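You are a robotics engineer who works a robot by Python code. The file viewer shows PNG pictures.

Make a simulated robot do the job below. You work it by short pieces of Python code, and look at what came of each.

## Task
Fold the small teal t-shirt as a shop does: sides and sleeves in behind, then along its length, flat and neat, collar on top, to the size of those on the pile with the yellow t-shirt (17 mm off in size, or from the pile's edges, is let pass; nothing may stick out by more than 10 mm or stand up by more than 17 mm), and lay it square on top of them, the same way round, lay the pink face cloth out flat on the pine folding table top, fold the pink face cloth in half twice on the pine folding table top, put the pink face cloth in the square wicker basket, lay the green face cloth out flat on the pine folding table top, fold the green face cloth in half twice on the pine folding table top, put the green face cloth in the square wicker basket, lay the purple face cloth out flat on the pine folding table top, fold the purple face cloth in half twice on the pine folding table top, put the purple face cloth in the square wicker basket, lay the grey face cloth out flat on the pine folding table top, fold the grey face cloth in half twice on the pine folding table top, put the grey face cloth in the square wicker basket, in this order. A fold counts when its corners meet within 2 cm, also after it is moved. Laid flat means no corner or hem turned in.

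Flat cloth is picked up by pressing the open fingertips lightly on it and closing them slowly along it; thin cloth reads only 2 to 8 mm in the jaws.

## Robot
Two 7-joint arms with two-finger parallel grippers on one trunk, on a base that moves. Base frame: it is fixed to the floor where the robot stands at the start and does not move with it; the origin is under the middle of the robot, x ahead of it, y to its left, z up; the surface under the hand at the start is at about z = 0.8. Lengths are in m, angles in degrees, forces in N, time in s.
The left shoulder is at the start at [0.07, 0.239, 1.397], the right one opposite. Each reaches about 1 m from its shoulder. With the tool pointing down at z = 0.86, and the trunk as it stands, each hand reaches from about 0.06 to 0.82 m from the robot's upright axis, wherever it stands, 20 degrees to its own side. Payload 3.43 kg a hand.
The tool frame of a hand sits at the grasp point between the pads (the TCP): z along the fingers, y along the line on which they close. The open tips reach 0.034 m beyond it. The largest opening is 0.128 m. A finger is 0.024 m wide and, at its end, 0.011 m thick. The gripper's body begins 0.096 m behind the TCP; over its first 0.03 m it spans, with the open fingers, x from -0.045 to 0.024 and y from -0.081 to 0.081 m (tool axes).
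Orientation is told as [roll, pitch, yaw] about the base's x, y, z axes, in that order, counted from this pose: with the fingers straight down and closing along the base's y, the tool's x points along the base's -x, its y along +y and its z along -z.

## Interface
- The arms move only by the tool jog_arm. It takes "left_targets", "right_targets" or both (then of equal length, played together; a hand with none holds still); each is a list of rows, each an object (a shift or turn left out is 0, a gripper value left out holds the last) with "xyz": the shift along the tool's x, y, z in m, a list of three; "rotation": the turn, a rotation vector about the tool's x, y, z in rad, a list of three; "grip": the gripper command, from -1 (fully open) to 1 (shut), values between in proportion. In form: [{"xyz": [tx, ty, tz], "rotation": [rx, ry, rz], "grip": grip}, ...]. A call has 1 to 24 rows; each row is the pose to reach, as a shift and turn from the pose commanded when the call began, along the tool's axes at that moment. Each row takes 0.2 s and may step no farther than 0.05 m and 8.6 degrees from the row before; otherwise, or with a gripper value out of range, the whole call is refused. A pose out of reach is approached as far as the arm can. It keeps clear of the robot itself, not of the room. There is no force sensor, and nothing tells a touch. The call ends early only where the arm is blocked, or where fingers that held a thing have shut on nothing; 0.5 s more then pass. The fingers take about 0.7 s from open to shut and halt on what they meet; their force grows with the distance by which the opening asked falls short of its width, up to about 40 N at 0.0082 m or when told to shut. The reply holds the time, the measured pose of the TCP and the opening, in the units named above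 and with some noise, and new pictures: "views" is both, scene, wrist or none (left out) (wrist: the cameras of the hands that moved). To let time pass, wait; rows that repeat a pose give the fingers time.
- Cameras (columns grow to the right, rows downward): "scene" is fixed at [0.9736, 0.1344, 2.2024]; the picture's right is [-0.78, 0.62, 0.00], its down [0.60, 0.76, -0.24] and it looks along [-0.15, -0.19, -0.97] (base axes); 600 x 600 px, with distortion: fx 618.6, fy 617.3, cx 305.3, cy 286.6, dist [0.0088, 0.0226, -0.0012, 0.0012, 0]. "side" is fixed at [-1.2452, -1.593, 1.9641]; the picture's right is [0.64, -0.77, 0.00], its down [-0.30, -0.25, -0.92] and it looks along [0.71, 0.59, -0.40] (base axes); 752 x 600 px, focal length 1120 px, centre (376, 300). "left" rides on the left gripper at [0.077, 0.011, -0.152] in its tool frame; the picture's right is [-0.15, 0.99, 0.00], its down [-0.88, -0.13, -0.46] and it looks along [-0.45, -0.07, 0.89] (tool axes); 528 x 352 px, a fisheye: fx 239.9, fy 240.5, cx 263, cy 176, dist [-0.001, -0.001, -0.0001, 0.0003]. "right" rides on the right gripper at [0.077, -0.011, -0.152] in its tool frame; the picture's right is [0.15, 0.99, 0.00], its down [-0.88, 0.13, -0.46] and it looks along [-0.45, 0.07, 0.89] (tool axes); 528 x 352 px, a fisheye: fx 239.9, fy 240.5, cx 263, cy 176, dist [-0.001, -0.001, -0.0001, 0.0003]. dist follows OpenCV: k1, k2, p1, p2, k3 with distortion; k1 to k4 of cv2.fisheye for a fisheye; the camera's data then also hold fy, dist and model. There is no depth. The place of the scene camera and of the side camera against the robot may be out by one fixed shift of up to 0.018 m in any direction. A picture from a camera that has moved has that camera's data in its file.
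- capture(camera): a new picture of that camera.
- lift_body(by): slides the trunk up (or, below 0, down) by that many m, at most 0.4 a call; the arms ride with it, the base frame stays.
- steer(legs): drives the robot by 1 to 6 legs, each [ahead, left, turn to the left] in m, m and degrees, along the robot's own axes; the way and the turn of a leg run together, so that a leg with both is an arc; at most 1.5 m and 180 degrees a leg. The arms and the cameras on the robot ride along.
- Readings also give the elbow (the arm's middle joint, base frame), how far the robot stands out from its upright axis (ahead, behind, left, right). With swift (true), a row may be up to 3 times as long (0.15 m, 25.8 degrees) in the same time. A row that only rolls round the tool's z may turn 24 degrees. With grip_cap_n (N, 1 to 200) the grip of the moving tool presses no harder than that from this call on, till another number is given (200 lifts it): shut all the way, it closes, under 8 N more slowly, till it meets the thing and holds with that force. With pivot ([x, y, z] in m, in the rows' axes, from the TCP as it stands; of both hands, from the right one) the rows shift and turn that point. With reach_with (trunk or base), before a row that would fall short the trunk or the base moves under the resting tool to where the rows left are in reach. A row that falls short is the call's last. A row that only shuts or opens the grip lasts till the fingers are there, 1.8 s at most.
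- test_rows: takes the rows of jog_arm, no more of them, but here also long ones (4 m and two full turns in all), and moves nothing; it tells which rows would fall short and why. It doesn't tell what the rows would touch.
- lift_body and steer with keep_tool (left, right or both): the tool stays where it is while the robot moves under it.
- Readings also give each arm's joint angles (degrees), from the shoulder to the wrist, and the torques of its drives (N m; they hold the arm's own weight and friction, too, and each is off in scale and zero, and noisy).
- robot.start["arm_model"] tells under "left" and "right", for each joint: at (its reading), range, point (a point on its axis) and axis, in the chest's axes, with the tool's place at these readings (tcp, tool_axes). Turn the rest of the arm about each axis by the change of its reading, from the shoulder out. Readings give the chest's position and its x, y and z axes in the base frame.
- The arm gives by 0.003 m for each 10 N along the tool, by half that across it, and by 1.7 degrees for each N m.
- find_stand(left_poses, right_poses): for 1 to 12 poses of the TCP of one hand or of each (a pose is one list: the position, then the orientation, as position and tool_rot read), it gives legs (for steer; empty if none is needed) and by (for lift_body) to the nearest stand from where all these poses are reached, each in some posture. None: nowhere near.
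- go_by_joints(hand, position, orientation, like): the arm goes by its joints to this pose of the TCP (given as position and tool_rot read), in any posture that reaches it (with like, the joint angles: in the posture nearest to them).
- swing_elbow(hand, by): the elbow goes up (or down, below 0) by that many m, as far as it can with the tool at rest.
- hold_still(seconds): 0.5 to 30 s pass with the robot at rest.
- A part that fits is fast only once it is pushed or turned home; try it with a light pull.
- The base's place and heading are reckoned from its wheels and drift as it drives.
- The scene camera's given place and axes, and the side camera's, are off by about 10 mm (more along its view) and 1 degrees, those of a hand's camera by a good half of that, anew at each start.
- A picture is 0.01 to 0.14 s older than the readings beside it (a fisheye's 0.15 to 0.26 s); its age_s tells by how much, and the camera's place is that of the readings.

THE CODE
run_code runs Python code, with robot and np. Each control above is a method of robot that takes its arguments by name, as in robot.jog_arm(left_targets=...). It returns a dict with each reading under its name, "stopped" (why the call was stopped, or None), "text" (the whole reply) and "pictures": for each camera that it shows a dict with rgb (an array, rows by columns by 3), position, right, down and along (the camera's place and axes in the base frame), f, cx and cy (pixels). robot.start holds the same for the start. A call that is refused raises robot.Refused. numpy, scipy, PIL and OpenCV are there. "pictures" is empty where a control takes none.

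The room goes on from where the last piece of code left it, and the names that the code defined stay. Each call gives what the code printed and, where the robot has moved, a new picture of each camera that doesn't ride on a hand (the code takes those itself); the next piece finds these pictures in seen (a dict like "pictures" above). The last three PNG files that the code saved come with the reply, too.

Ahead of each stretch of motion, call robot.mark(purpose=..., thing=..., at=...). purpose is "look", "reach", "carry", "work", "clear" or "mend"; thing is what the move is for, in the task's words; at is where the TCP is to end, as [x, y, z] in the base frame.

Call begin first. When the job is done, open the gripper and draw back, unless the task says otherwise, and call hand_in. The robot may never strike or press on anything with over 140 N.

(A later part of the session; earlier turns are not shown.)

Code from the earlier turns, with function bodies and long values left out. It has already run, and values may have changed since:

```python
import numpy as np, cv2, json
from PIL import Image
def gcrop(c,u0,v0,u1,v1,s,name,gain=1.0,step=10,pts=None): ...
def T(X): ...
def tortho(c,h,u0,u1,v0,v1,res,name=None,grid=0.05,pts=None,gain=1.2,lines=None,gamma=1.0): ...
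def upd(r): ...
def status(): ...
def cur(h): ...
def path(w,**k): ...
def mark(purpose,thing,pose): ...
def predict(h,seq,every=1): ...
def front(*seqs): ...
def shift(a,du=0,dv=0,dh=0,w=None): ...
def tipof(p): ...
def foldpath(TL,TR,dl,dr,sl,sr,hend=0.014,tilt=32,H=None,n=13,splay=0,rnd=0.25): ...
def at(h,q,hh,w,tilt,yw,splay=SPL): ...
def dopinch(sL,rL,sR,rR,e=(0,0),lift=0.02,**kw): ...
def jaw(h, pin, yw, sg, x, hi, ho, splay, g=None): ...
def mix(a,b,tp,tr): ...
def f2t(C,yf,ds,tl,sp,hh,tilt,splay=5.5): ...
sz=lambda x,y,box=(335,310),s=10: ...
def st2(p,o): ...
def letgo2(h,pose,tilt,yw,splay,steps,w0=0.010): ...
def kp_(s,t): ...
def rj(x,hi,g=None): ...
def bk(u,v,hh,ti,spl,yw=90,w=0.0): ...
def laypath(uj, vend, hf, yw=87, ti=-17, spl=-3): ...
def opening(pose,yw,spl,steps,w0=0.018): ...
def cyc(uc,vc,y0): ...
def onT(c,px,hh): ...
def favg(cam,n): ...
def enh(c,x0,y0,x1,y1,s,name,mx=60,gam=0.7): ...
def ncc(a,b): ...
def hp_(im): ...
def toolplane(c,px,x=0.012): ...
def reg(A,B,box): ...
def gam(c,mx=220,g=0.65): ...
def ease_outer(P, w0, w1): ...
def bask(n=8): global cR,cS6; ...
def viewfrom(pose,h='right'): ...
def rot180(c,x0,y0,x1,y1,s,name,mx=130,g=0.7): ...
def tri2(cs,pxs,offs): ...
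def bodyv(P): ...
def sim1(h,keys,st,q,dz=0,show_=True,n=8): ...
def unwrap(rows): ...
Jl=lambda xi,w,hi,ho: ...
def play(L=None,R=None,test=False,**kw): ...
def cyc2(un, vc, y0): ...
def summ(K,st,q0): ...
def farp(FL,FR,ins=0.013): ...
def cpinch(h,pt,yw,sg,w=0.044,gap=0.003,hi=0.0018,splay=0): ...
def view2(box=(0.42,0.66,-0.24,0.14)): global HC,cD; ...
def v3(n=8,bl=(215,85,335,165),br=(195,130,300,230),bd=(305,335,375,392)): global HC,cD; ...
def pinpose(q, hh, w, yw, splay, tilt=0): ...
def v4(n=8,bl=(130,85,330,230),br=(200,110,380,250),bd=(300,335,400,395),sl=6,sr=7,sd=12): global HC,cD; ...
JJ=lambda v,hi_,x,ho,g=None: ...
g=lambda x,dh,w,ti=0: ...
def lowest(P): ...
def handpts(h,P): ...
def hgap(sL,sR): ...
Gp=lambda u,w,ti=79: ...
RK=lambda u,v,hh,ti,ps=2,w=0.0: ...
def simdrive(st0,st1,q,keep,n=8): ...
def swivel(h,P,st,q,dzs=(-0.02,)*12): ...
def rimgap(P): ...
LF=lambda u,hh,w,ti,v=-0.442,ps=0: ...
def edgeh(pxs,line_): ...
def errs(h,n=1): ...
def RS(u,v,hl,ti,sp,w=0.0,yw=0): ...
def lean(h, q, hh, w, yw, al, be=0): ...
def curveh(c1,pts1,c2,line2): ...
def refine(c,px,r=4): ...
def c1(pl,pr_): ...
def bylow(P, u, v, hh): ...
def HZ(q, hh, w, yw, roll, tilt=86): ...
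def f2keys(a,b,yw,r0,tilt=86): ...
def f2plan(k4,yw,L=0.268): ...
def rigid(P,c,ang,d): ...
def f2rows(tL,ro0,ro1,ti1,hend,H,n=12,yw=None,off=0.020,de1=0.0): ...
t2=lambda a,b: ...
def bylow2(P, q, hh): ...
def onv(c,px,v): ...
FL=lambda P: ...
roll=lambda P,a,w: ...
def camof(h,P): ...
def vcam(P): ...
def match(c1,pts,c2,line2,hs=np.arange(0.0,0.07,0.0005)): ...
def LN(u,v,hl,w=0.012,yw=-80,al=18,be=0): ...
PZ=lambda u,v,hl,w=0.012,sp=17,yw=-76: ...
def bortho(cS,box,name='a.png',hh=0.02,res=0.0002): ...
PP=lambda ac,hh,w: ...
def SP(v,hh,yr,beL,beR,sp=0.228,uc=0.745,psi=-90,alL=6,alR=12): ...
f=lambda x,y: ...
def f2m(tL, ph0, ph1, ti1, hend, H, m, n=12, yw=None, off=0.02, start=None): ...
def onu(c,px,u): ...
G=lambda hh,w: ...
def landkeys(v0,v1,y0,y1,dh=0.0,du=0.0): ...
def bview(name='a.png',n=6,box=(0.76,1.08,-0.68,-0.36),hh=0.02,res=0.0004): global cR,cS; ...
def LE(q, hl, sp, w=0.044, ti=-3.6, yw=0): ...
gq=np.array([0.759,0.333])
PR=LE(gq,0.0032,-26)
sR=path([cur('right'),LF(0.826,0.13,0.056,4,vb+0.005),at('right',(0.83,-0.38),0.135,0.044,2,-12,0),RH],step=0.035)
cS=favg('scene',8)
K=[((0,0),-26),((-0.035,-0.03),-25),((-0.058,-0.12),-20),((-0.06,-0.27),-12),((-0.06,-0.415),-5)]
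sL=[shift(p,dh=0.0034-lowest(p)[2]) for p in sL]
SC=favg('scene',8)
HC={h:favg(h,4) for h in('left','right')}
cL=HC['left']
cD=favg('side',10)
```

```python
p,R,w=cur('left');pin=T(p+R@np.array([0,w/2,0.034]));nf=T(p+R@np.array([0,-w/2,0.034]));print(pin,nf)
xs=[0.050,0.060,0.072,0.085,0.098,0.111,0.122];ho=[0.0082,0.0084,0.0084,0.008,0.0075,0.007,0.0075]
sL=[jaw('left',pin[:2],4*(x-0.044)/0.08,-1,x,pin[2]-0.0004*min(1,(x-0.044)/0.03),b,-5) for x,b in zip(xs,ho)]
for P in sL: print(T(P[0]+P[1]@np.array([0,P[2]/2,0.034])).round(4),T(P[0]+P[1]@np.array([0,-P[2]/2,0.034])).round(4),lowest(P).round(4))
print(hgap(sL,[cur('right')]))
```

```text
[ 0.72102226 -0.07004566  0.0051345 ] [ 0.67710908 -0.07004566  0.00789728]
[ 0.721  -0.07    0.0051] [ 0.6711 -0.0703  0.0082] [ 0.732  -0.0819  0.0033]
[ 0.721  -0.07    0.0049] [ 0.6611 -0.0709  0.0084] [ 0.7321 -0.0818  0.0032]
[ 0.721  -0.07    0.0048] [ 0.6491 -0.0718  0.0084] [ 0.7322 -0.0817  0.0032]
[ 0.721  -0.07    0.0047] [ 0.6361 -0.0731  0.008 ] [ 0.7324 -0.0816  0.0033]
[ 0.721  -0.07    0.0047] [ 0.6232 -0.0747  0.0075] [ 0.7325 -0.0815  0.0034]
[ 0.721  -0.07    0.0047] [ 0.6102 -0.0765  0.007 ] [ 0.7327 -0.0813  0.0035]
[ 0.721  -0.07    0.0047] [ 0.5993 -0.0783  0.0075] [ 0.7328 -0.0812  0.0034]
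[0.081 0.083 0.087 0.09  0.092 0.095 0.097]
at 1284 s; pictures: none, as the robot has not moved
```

```python
mark('work','green face cloth',sL[-1]);r=play(sL,None);status()
cL=favg('left',4);Image.fromarray(gam(cL,200,0.7)['rgb']).resize((1056,704),Image.BICUBIC).save('h.png')
cD=favg('side',6);gcrop(gam(cD,220,0.8),335,300,500,385,7,'d.png',1.0,10)
```

```text
left tcp [ 0.6611 -0.0784  0.0404] err [-0.  -1.3  0.4] ori [-86.2   4.9   1.1] w 0.1218 elbow [0.65 0.22 0.38] q [61, 7, -106, 92, 61, -79, 7]
right tcp [ 0.8001 -0.2858  0.1342] err [ 0.1 -0.8  0.2] ori [65.2  0.   0. ] w 0.031 elbow [ 0.53 -0.49  0.31] q [36, 32, -42, 98, 47, -104, -24]
t 1286.1 stopped None chest z 1.3965
at 1286 s; pictures: scene, side, h.png, d.png
```

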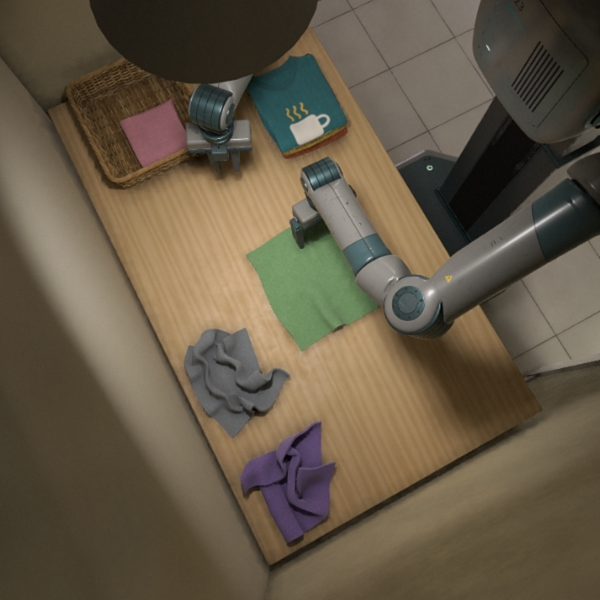

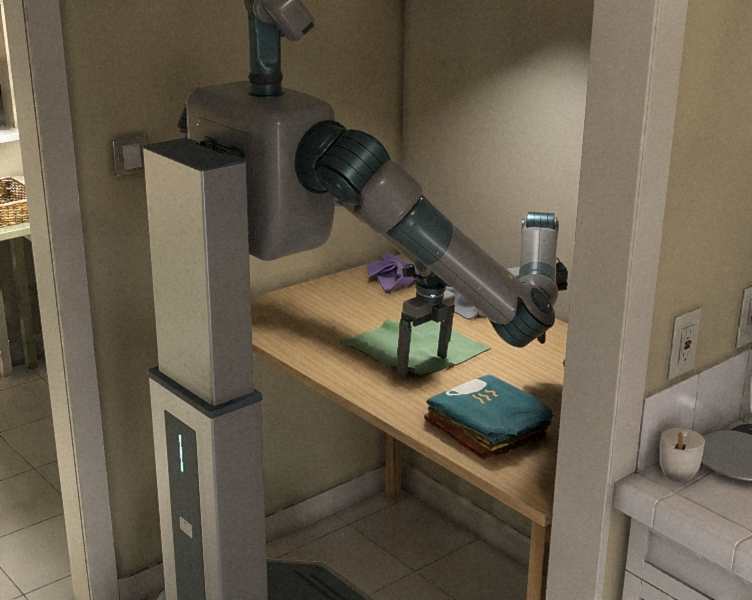

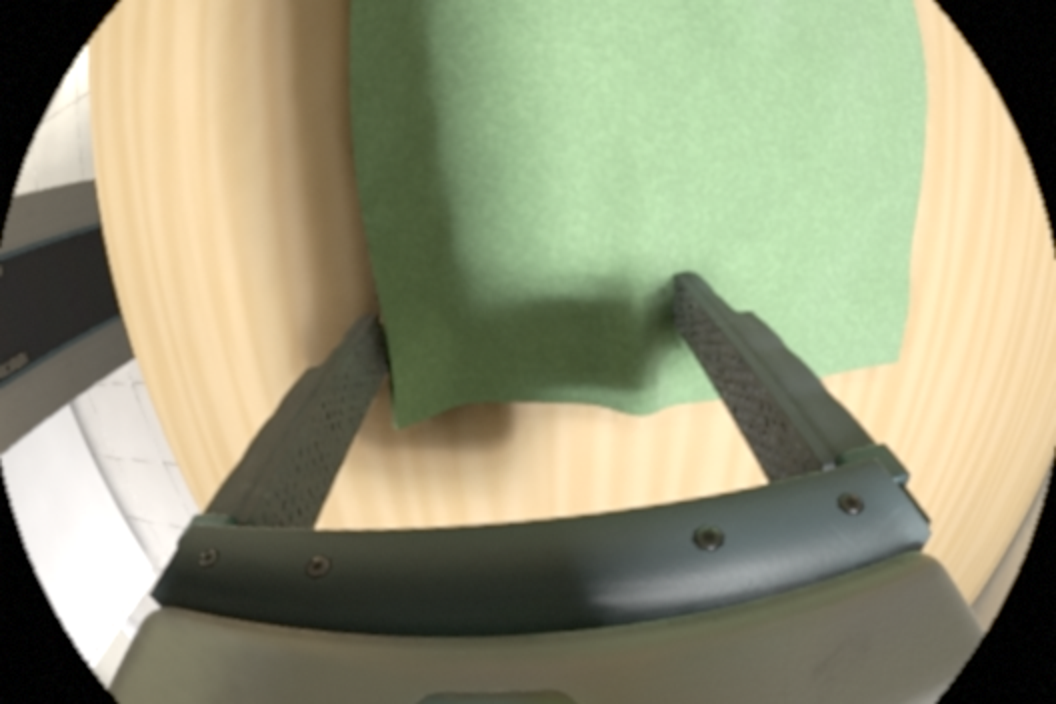

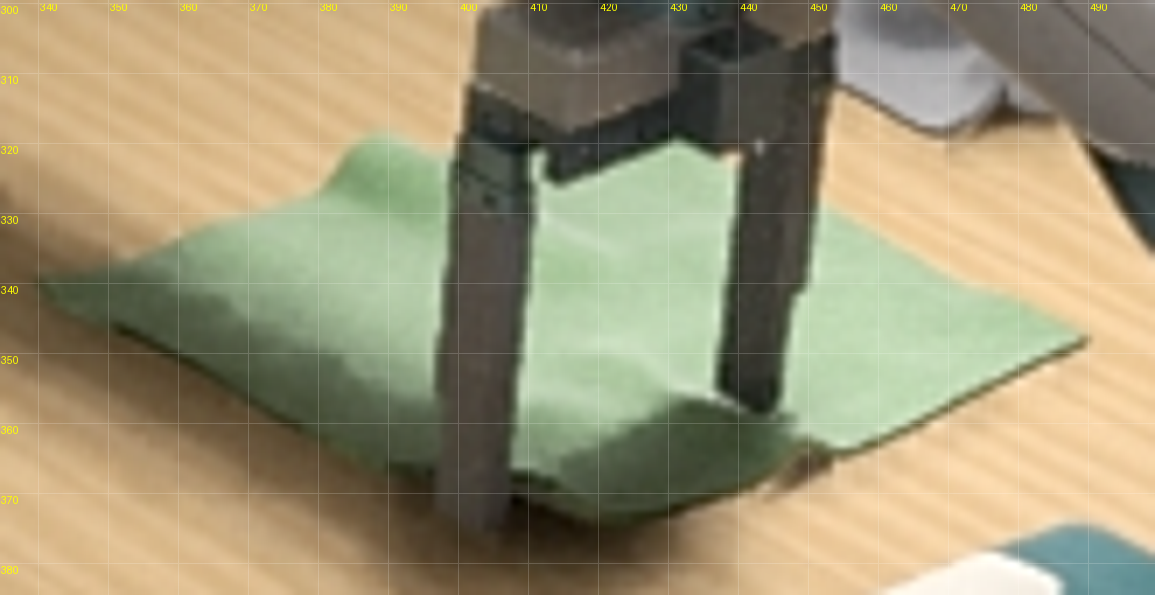

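```python
P0=cur('left')
HL=at('left',(0.815,0.135),0.05,0.044,0,0,0);HR=at('right',(0.838,-0.10),0.05,0.044,0,0,0)
sL=path([P0,shift(P0,dh=0.005),shift(P0,-0.010,0,0.014),shift(P0,-0.008,0.01,0.045,w=0.11),at('left',(0.74,0.06),0.06,0.07,0,2,-2),HL],step=0.03)
sR=[cur('right')]*5+path([cur('right'),at('right',(0.82,-0.19),0.08,0.04,0,-12,0),HR],step=0.035)
print(len(sL),len(sR),hgap(sL,sR));predict('left',sL);predict('right',sR)
print([tipof(p).round(3).tolist() for p in sL[:4]])
mark('reach','green face cloth',HL);r=play(sL,sR);status()
def tview(box=(0.56,0.92,-0.18,0.22),hh=0.004,n=8,res=0.0004,dbox=(335,300,500,385)):
    global SC,HC,cD
    SC=favg('scene',n);tortho(gam(SC,220,0.8),hh,*box,res,'a.png',grid=0.02,gain=1.0)
    HC={h:favg(h,4) for h in('left','right')}
    Image.fromarray(np.vstack([gam(HC[h],230,0.8)['rgb'] for h in('left','right')])).resize((1056,1408),Image.BICUBIC).save('h.png')
    cD=favg('side',6);gcrop(gam(cD,220,0.8),*dbox,7,'d.png',1.0,10)
tview()
```

```text
12 12 [0.1   0.099 0.117 0.138 0.16  0.167 0.163 0.159 0.156 0.151 0.147 0.145]
left elbow v range 0.23 0.39 h min 0.39 end [0.64 0.39 0.46] q [69, 30, -101, 86, 72, -68, -29] res 0.0001
right elbow v range -0.48 -0.34 h min 0.31 end [ 0.6  -0.34  0.31] q [45, 12, -56, 76, 42, -96, -41] res 0.0
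[[0.654, -0.074, 0.018], [0.654, -0.065, 0.042], [0.668, -0.043, 0.05], [0.683, -0.021, 0.054]]
left tcp [0.815  0.1356 0.0839] err [ 0.   0.6 -0.1] ori [-90.   -0.2   0. ] w 0.0464 elbow [0.64 0.39 0.46] q [69, 30, -101, 88, 72, -68, -28]
right tcp [ 0.8382 -0.099   0.0844] err [0.2 1.  0.4] ori [90.   0.   0.1] w 0.0452 elbow [ 0.6  -0.34  0.31] q [44, 12, -56, 78, 42, -96, -41]
t 1289.6 stopped None chest z 1.3968
at 1290 s; pictures: scene, side, a.png, h.png, d.png
```

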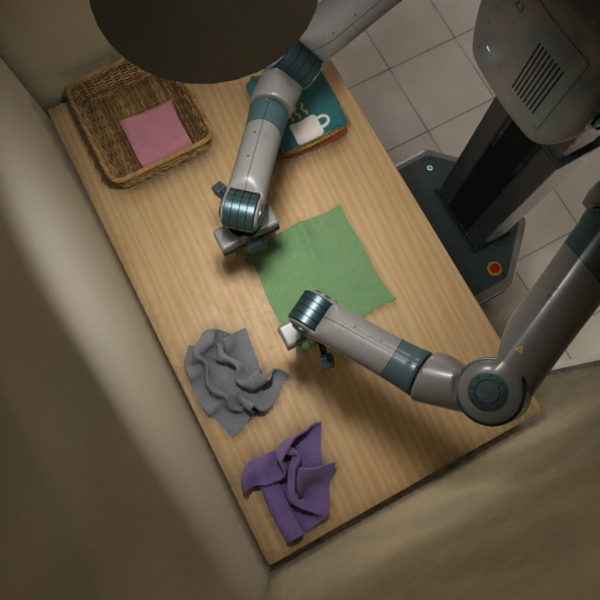

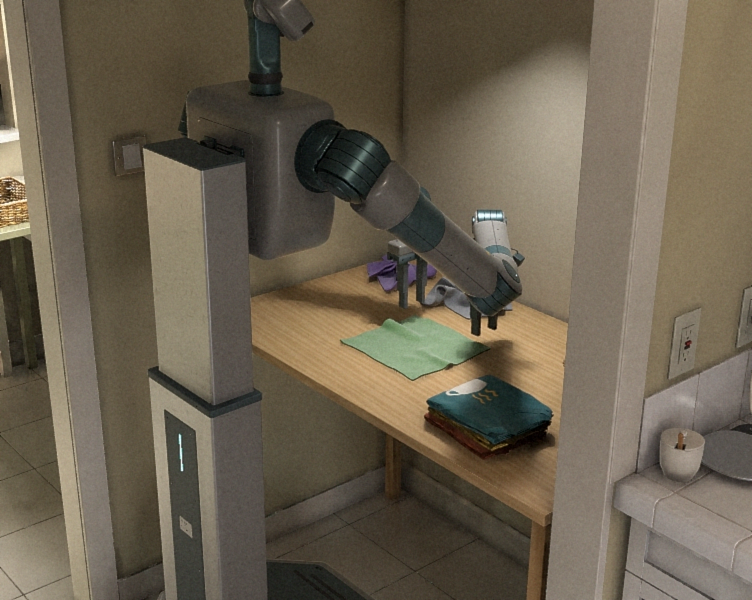

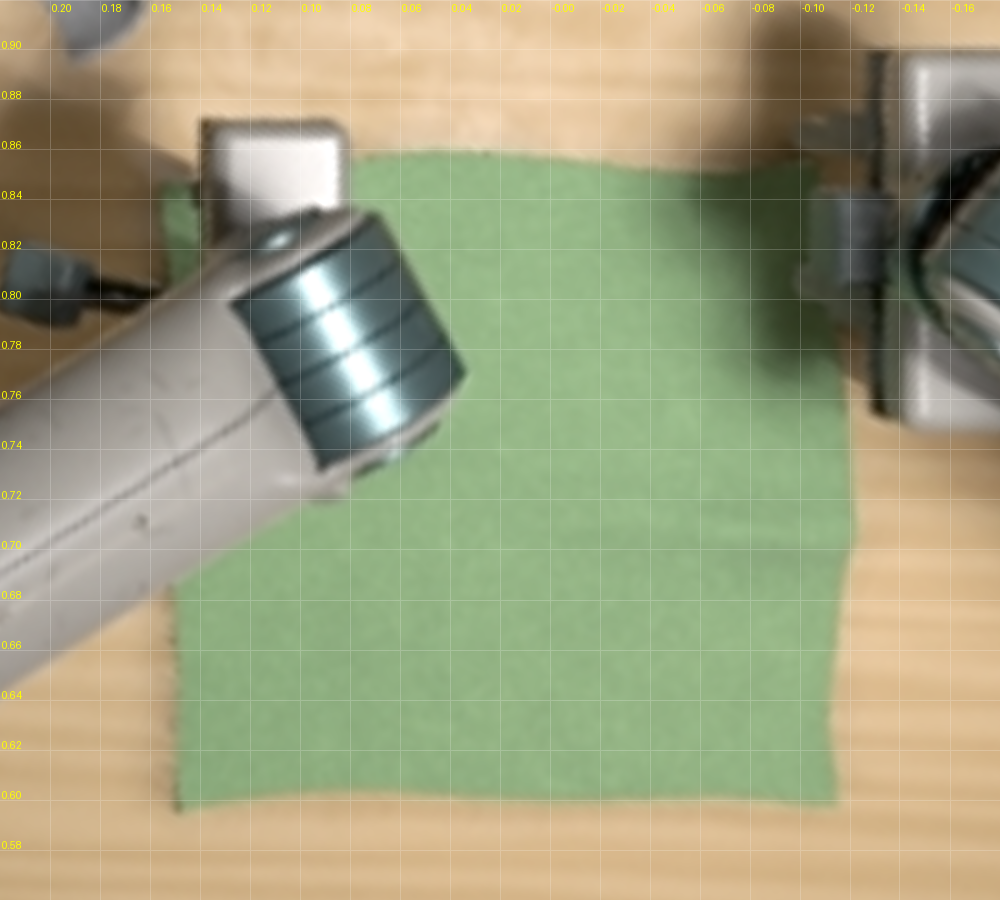

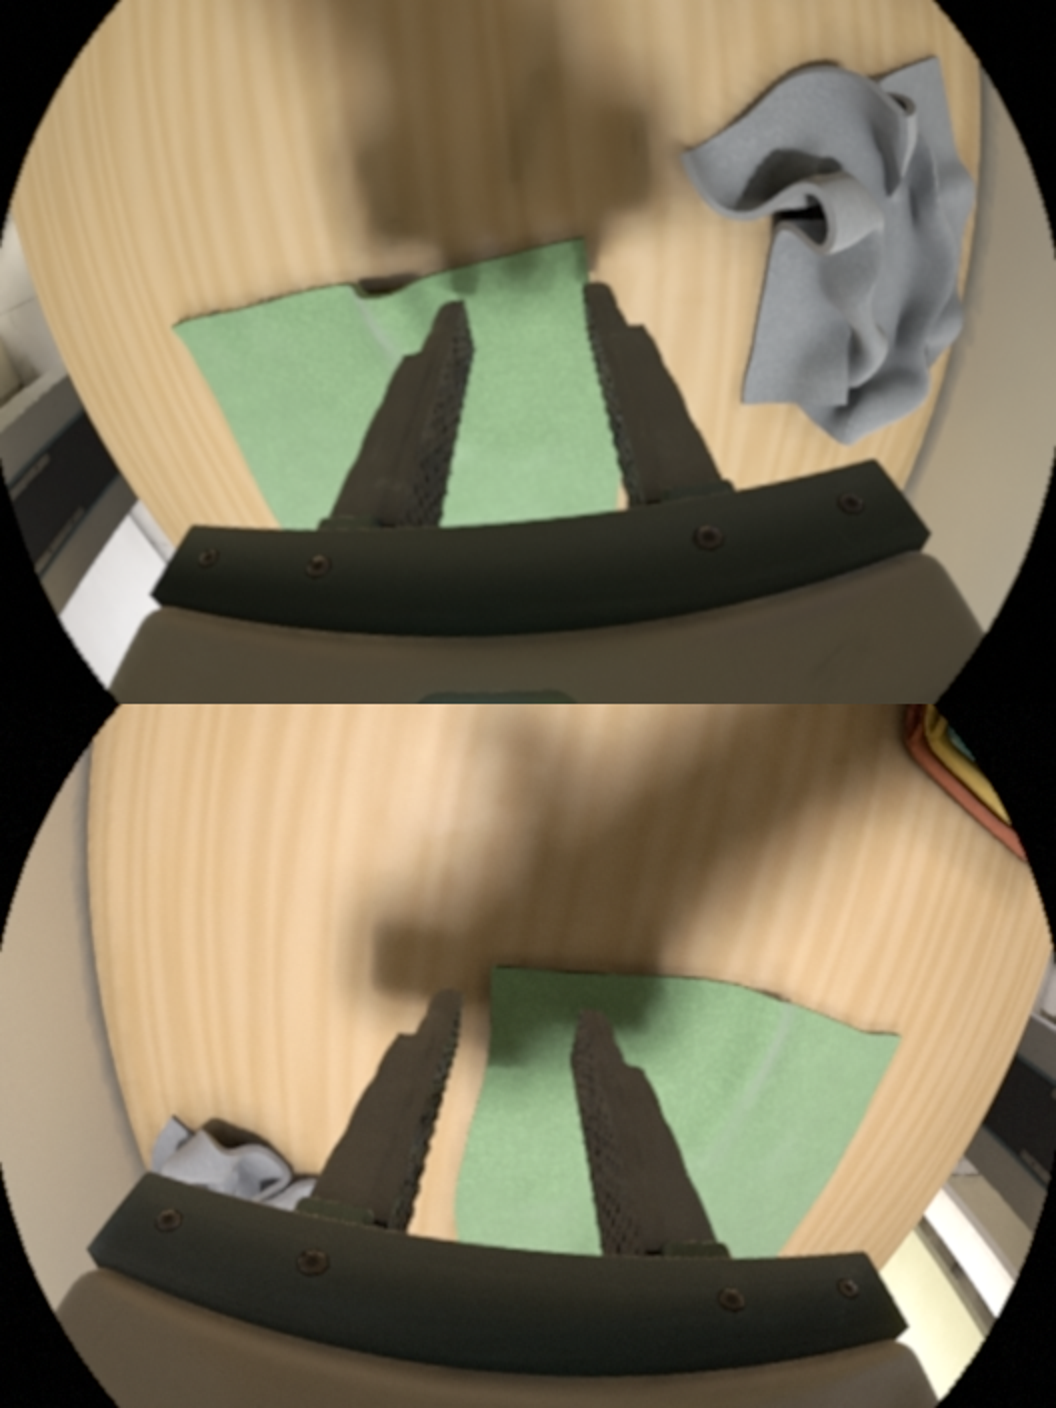

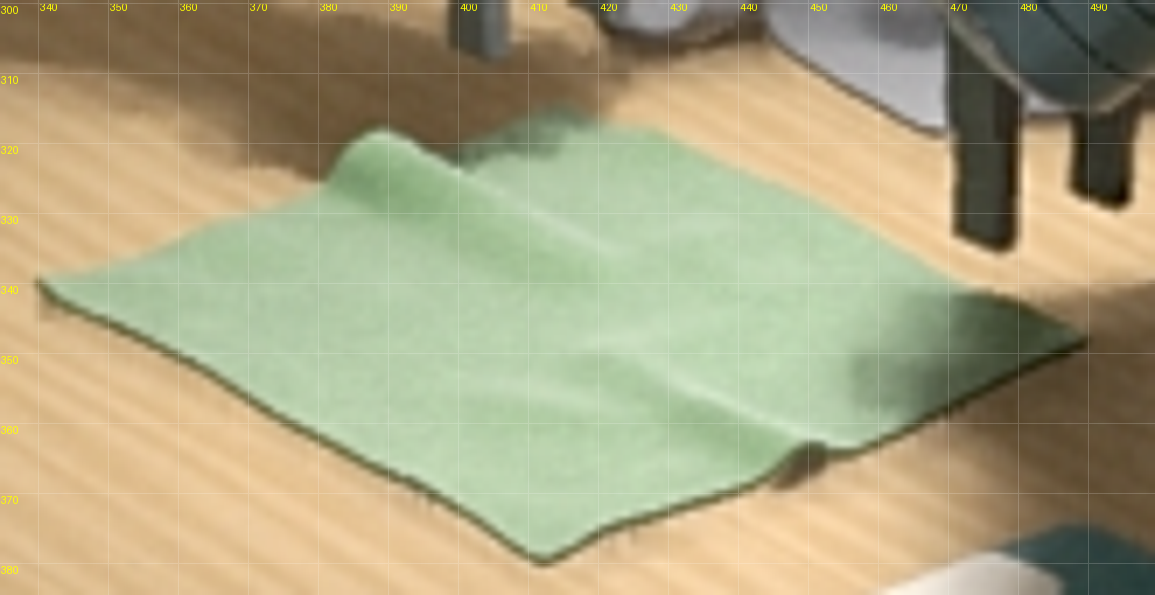

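```python
G2=onT(HC['left'],(291.5,119),0.004);G1=onT(HC['right'],(246.5,131.5),0.004);print(G2,G1)
pL=G2[:2]+np.array([-0.036,-0.017]);pR=G1[:2]+np.array([-0.036,0.016])
A=jaw('left',pL,0,1,0.044,0.0030,0.0055,0);B=jaw('right',pR,0,1,0.044,0.0030,0.0055,0)
dL=np.array([0.024,0.001]);dR=np.array([0.013,-0.003])
def stroke(h,P,d): return path([cur(h),shift(P,dh=0.014),P],step=0.016)+[shift(P,*(d*t)) for t in(0.25,0.65,1.0)]+[shift(P,*d,0.006),shift(P,*d,0.024)]
sL,sR=front(stroke('left',A,dL),stroke('right',B,dR))
print(len(sL));play(sL,sR,test=True)
mark('work','green face cloth',sL[-1]);r=play(sL,sR);status();tview()
```

```text
[0.84490983 0.15230241 0.004     ] [ 0.85056742 -0.10931612  0.004     ]
10
test 10 rows: every row is in reach
left tcp [0.8531 0.137  0.0617] err [ 0.1  0.7 -0.5] ori [-90.1   0.2  -3.3] w 0.0435 elbow [0.64 0.37 0.45] q [68, 27, -101, 79, 70, -64, -32]
right tcp [ 0.8472 -0.0956  0.0625] err [-0.4  0.7  0.3] ori [89.8  0.1 -3.4] w 0.0452 elbow [ 0.59 -0.34  0.3 ] q [43, 12, -57, 76, 39, -92, -41]
t 1292.1 stopped None chest z 1.3956
at 1292 s; pictures: scene, side, a.png, h.png, d.png
```

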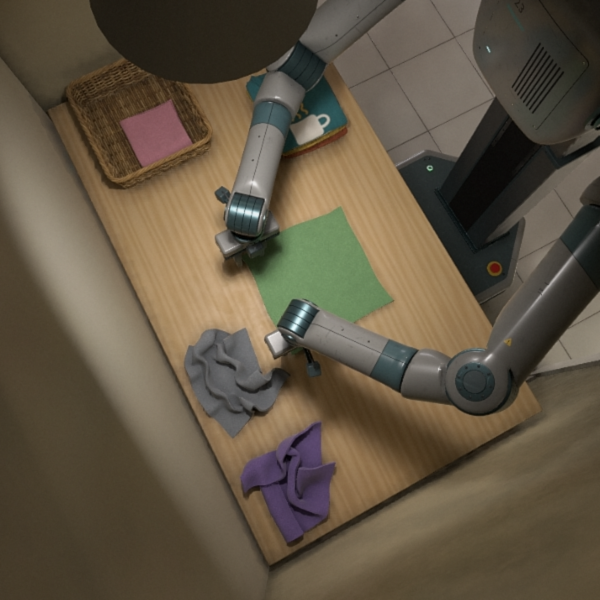

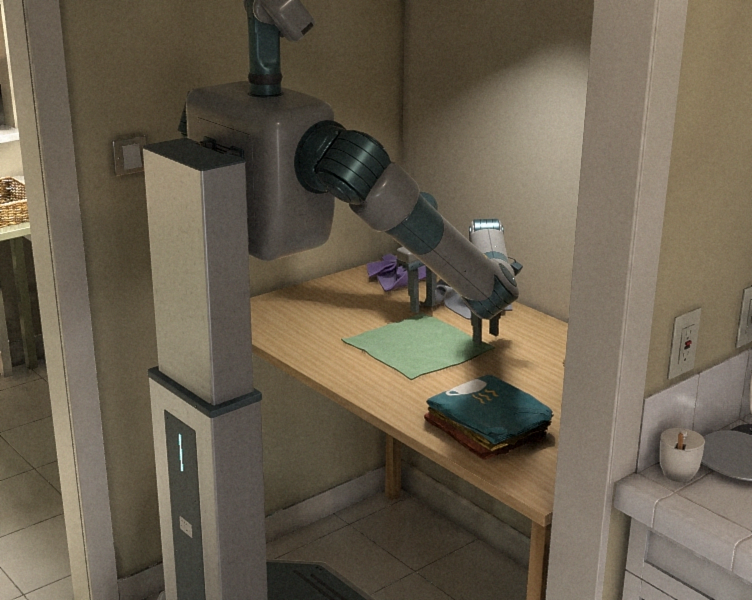

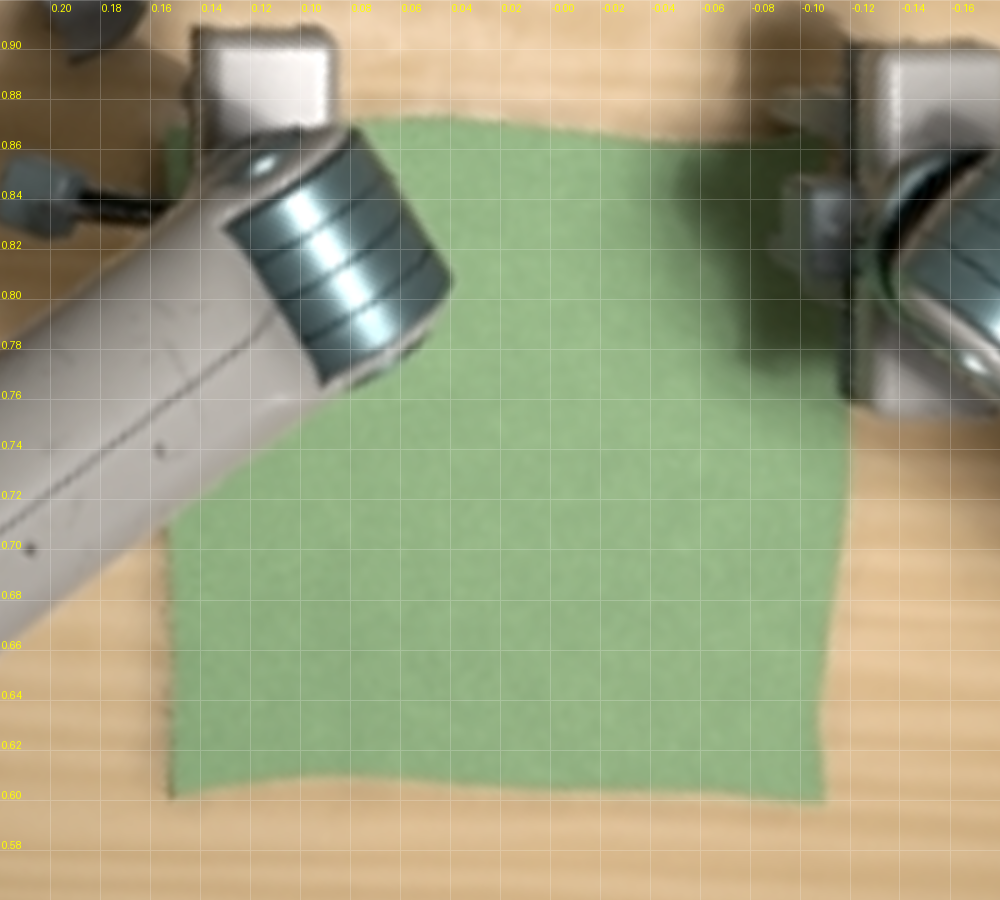

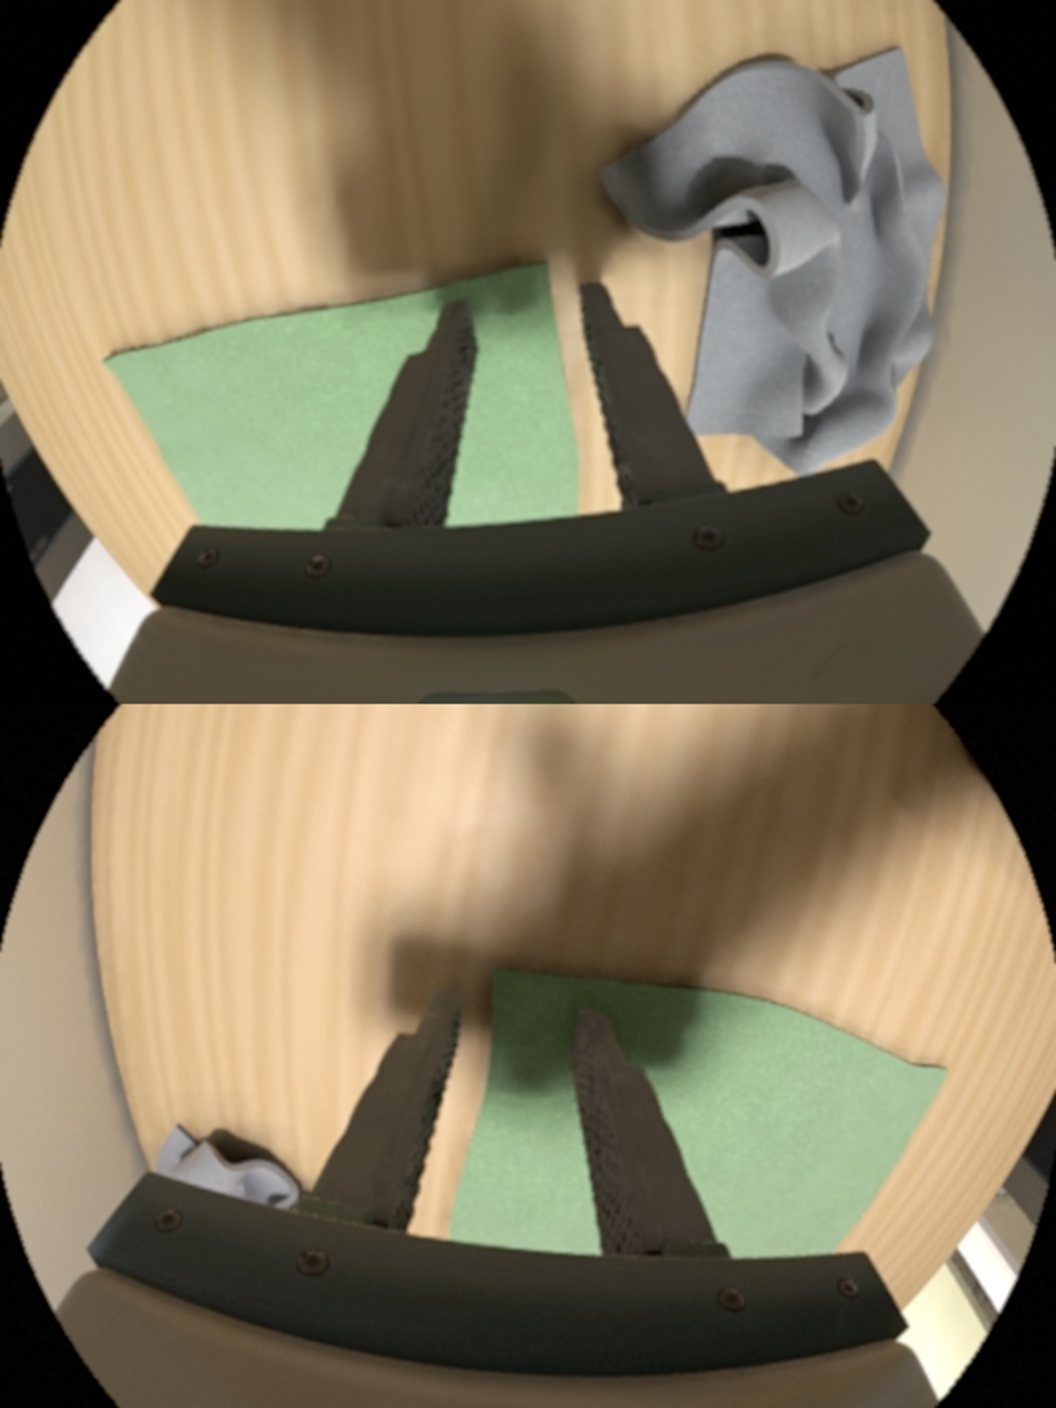

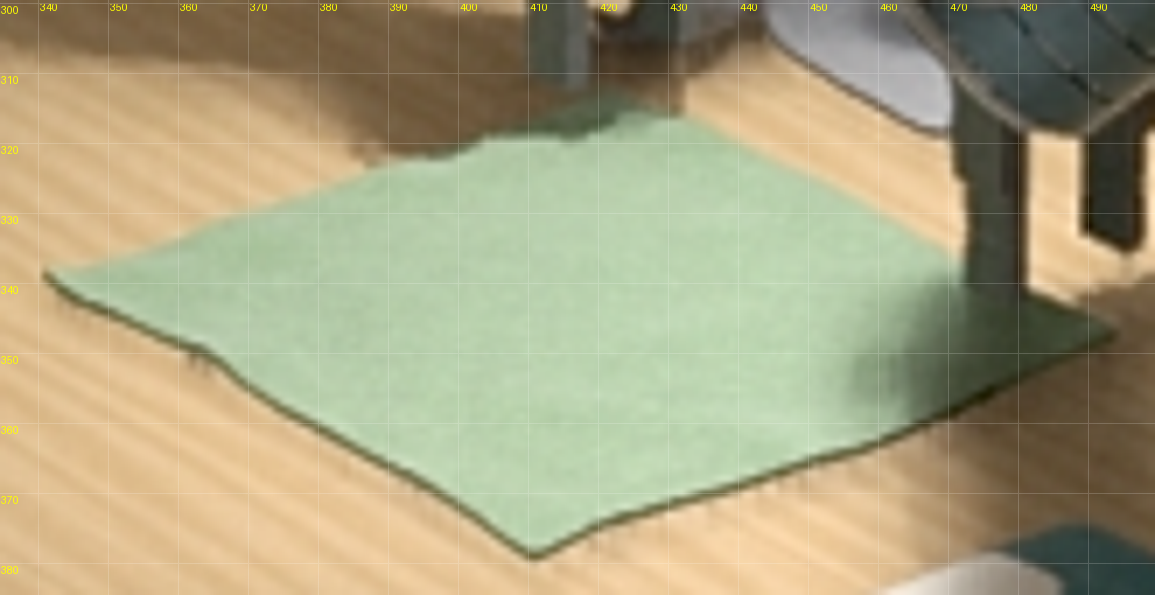

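```python
gcrop(gam(HC['left'],200,0.7),245,115,305,165,14,'a.png',1.0,5);gcrop(gam(HC['right'],170,0.7),215,115,275,165,14,'b.png',1.0,5)
print('G2',onT(HC['left'],(274,131.5),0.004).round(4),onT(HC['left'],(277,150),0.004).round(4))
print('G1',onT(HC['right'],(247.5,133),0.004).round(4),onT(HC['right'],(246,152),0.004).round(4))
print('NL',onT(HC['left'],(52,180),0.005).round(4),'NR',onT(HC['right'],(473,182),0.004).round(4))
tortho(gam(SC,220,0.8),0.004,0.58,0.66,-0.13,0.17,0.00025,'c.png',grid=0.01,gain=1.0)
```

```text
G2 [0.8677 0.1505 0.004 ] [0.8681 0.1326 0.004 ]
G1 [ 0.8615 -0.1111  0.004 ] [ 0.8605 -0.0934  0.004 ]
NL [0.5935 0.1492 0.005 ] NR [ 0.5904 -0.1105  0.004 ]
at 1292 s; pictures: a.png, b.png, c.png
```

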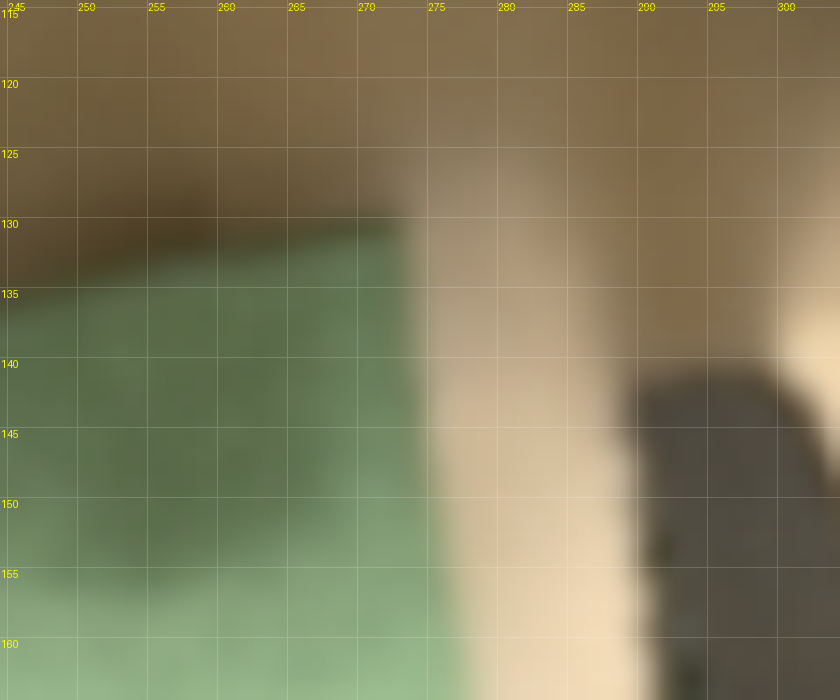

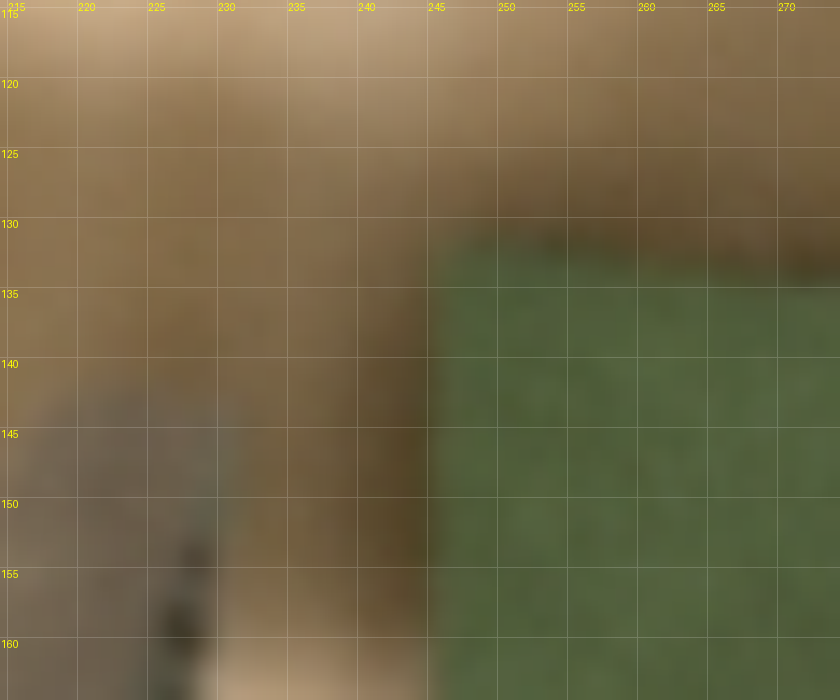

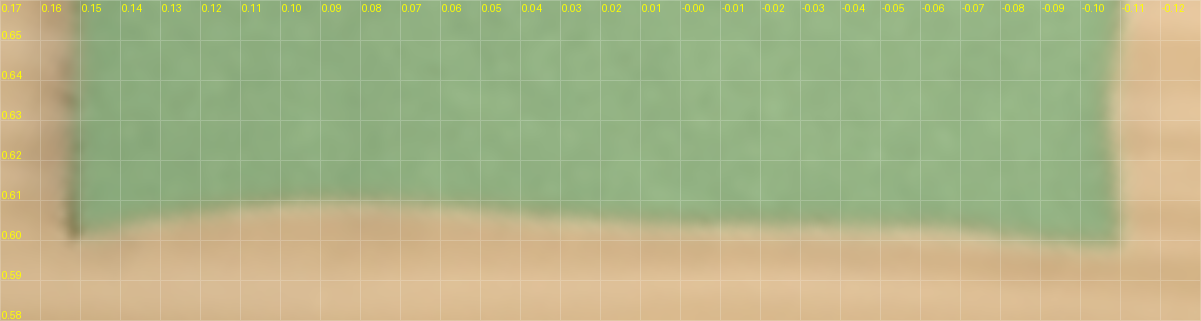

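```python
r=robot.hold_still(seconds=1.0);upd(r)
NL=np.array([0.6005,0.1515]);NR=np.array([0.5975,-0.110])
sL0,rL,pnL=cpinch('left',(0.8672,0.1365),1,1);sR0,rR,pnR=cpinch('right',(0.8645,-0.097),1,1)
mark('reach','green face cloth',rL[-1])
r=dopinch(sL0,rL,sR0,rR,e=(-0.006,0),lift=0.02,grip_cap_n=20);status()
HC={h:favg(h,4) for h in('left','right')}
Image.fromarray(np.vstack([gam(HC[h],230,0.8)['rgb'] for h in('left','right')])).resize((1056,1408),Image.BICUBIC).save('h.png')
```

```text
w 0.0046 0.0046 None
left tcp [0.8278 0.1362 0.0548] err [ 0.5  0.3 -0.3] ori [-89.   -0.    7.9] w 0.0046 elbow [0.65 0.36 0.44] q [67, 25, -100, 73, 81, -70, -39]
right tcp [ 0.8247 -0.0975  0.0552] err [0.  0.1 0.1] ori [91.1 -0.   8.1] w 0.0046 elbow [ 0.6  -0.32  0.31] q [45, 10, -56, 69, 46, -97, -46]
t 1297.1 stopped None chest z 1.3963
at 1297 s; pictures: scene, side, h.png
```

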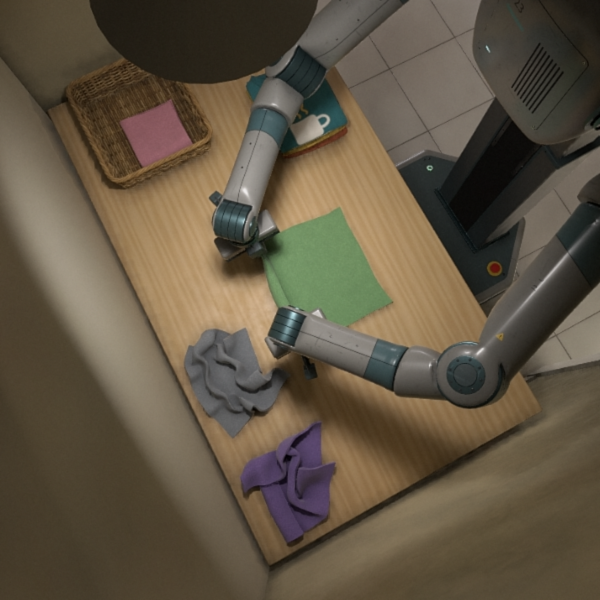

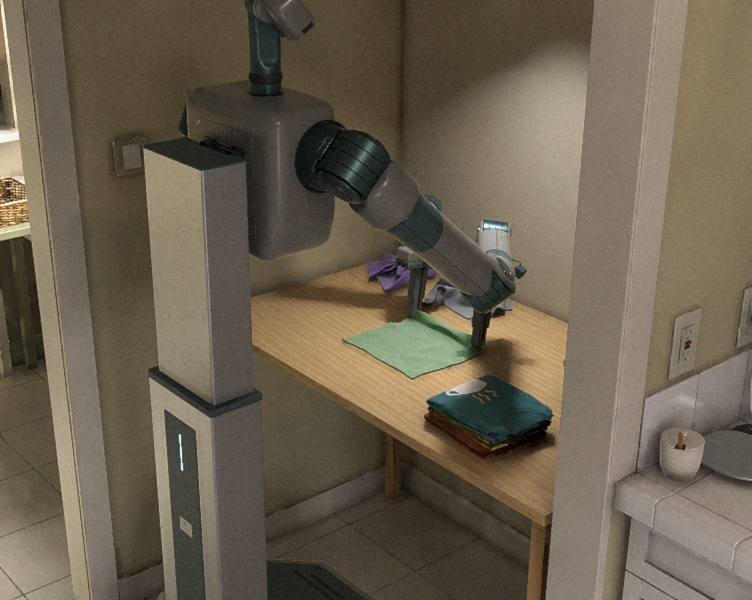

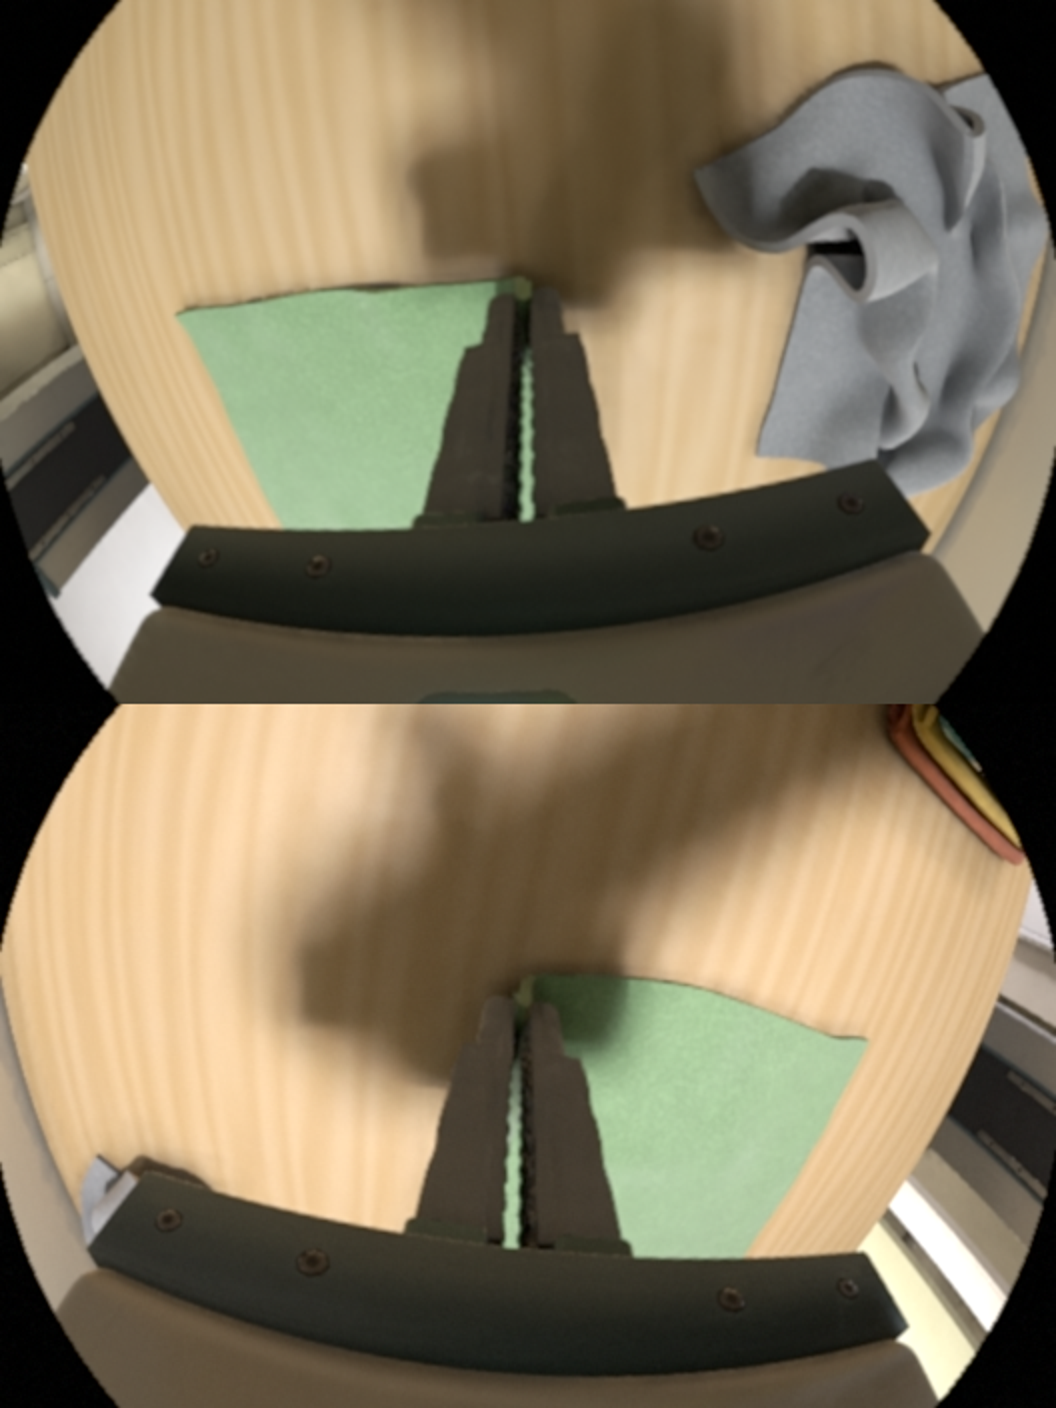

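```python
(sL,sR),y=foldpath(NL,NR,0.034,0.036,0.011,0.016,0.023,tilt=32,H=0.066,n=12)
EL=predict('left',sL);ER=predict('right',sR);print(hgap(sL,sR).min());play(sL,sR,test=True)
```

```text
yaw -0.7 targets {'left': array([0.63437158, 0.14011069]), 'right': array([ 0.63368118, -0.09441403])} H 0.066
left elbow v range 0.38 0.46 h min 0.37 end [0.54 0.46 0.37] q [51, 40, -115, 127, 2, -83, 17] res 0.0
right elbow v range -0.42 -0.34 h min 0.22 end [ 0.43 -0.42  0.22] q [20, 24, -77, 121, -7, -95, -11] res 0.0
0.144
test 13 rows: every row is in reach
at 1297 s; pictures: scene, side
```

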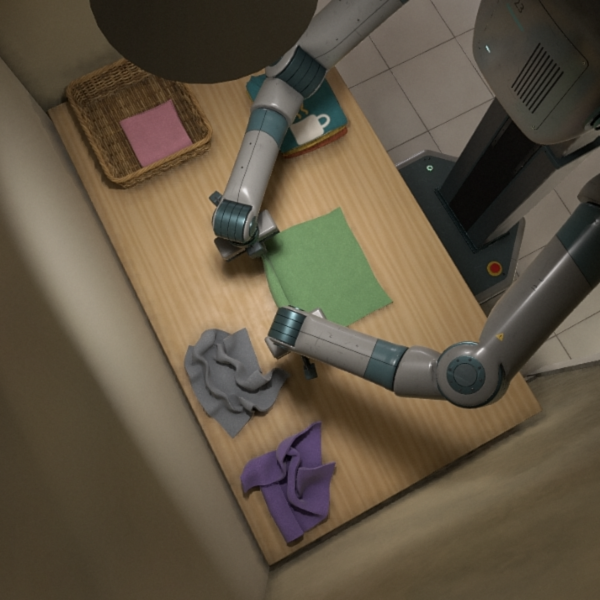

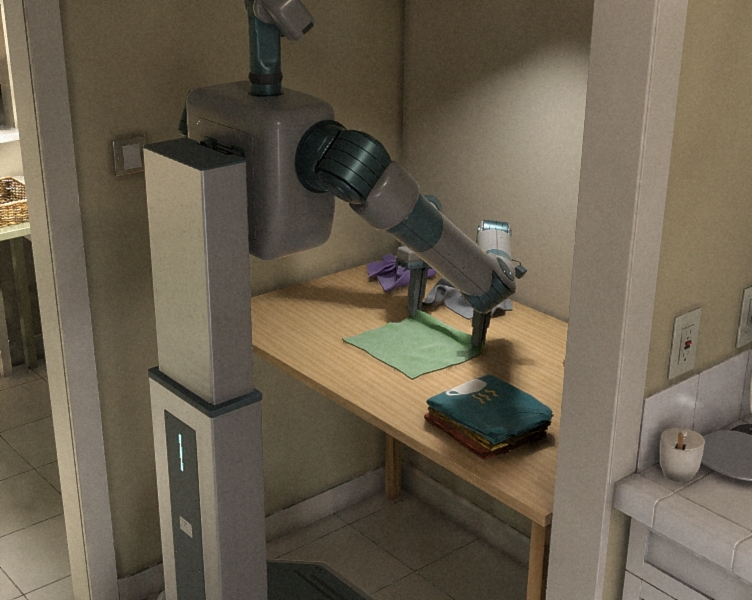

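```python
mark('work','green face cloth',sL[-1]);r=play(sL,sR,grip_cap_n=25);status()
tview(box=(0.56,0.80,-0.15,0.19),hh=0.008,res=0.0003)
```

```text
left tcp [0.6163 0.1405 0.0514] err [-0.   0.2 -0.4] ori [-90.5  -0.6 -31.9] w 0.0043 elbow [0.53 0.46 0.37] q [50, 40, -114, 127, 1, -83, 17]
right tcp [ 0.6154 -0.0935  0.052 ] err [-0.3  0.7  0.2] ori [ 89.5  -0.2 -32. ] w 0.0043 elbow [ 0.43 -0.43  0.22] q [20, 24, -77, 121, -7, -95, -11]
t 1300.3 stopped None chest z 1.3971
at 1300 s; pictures: scene, side, a.png, h.png, d.png
```

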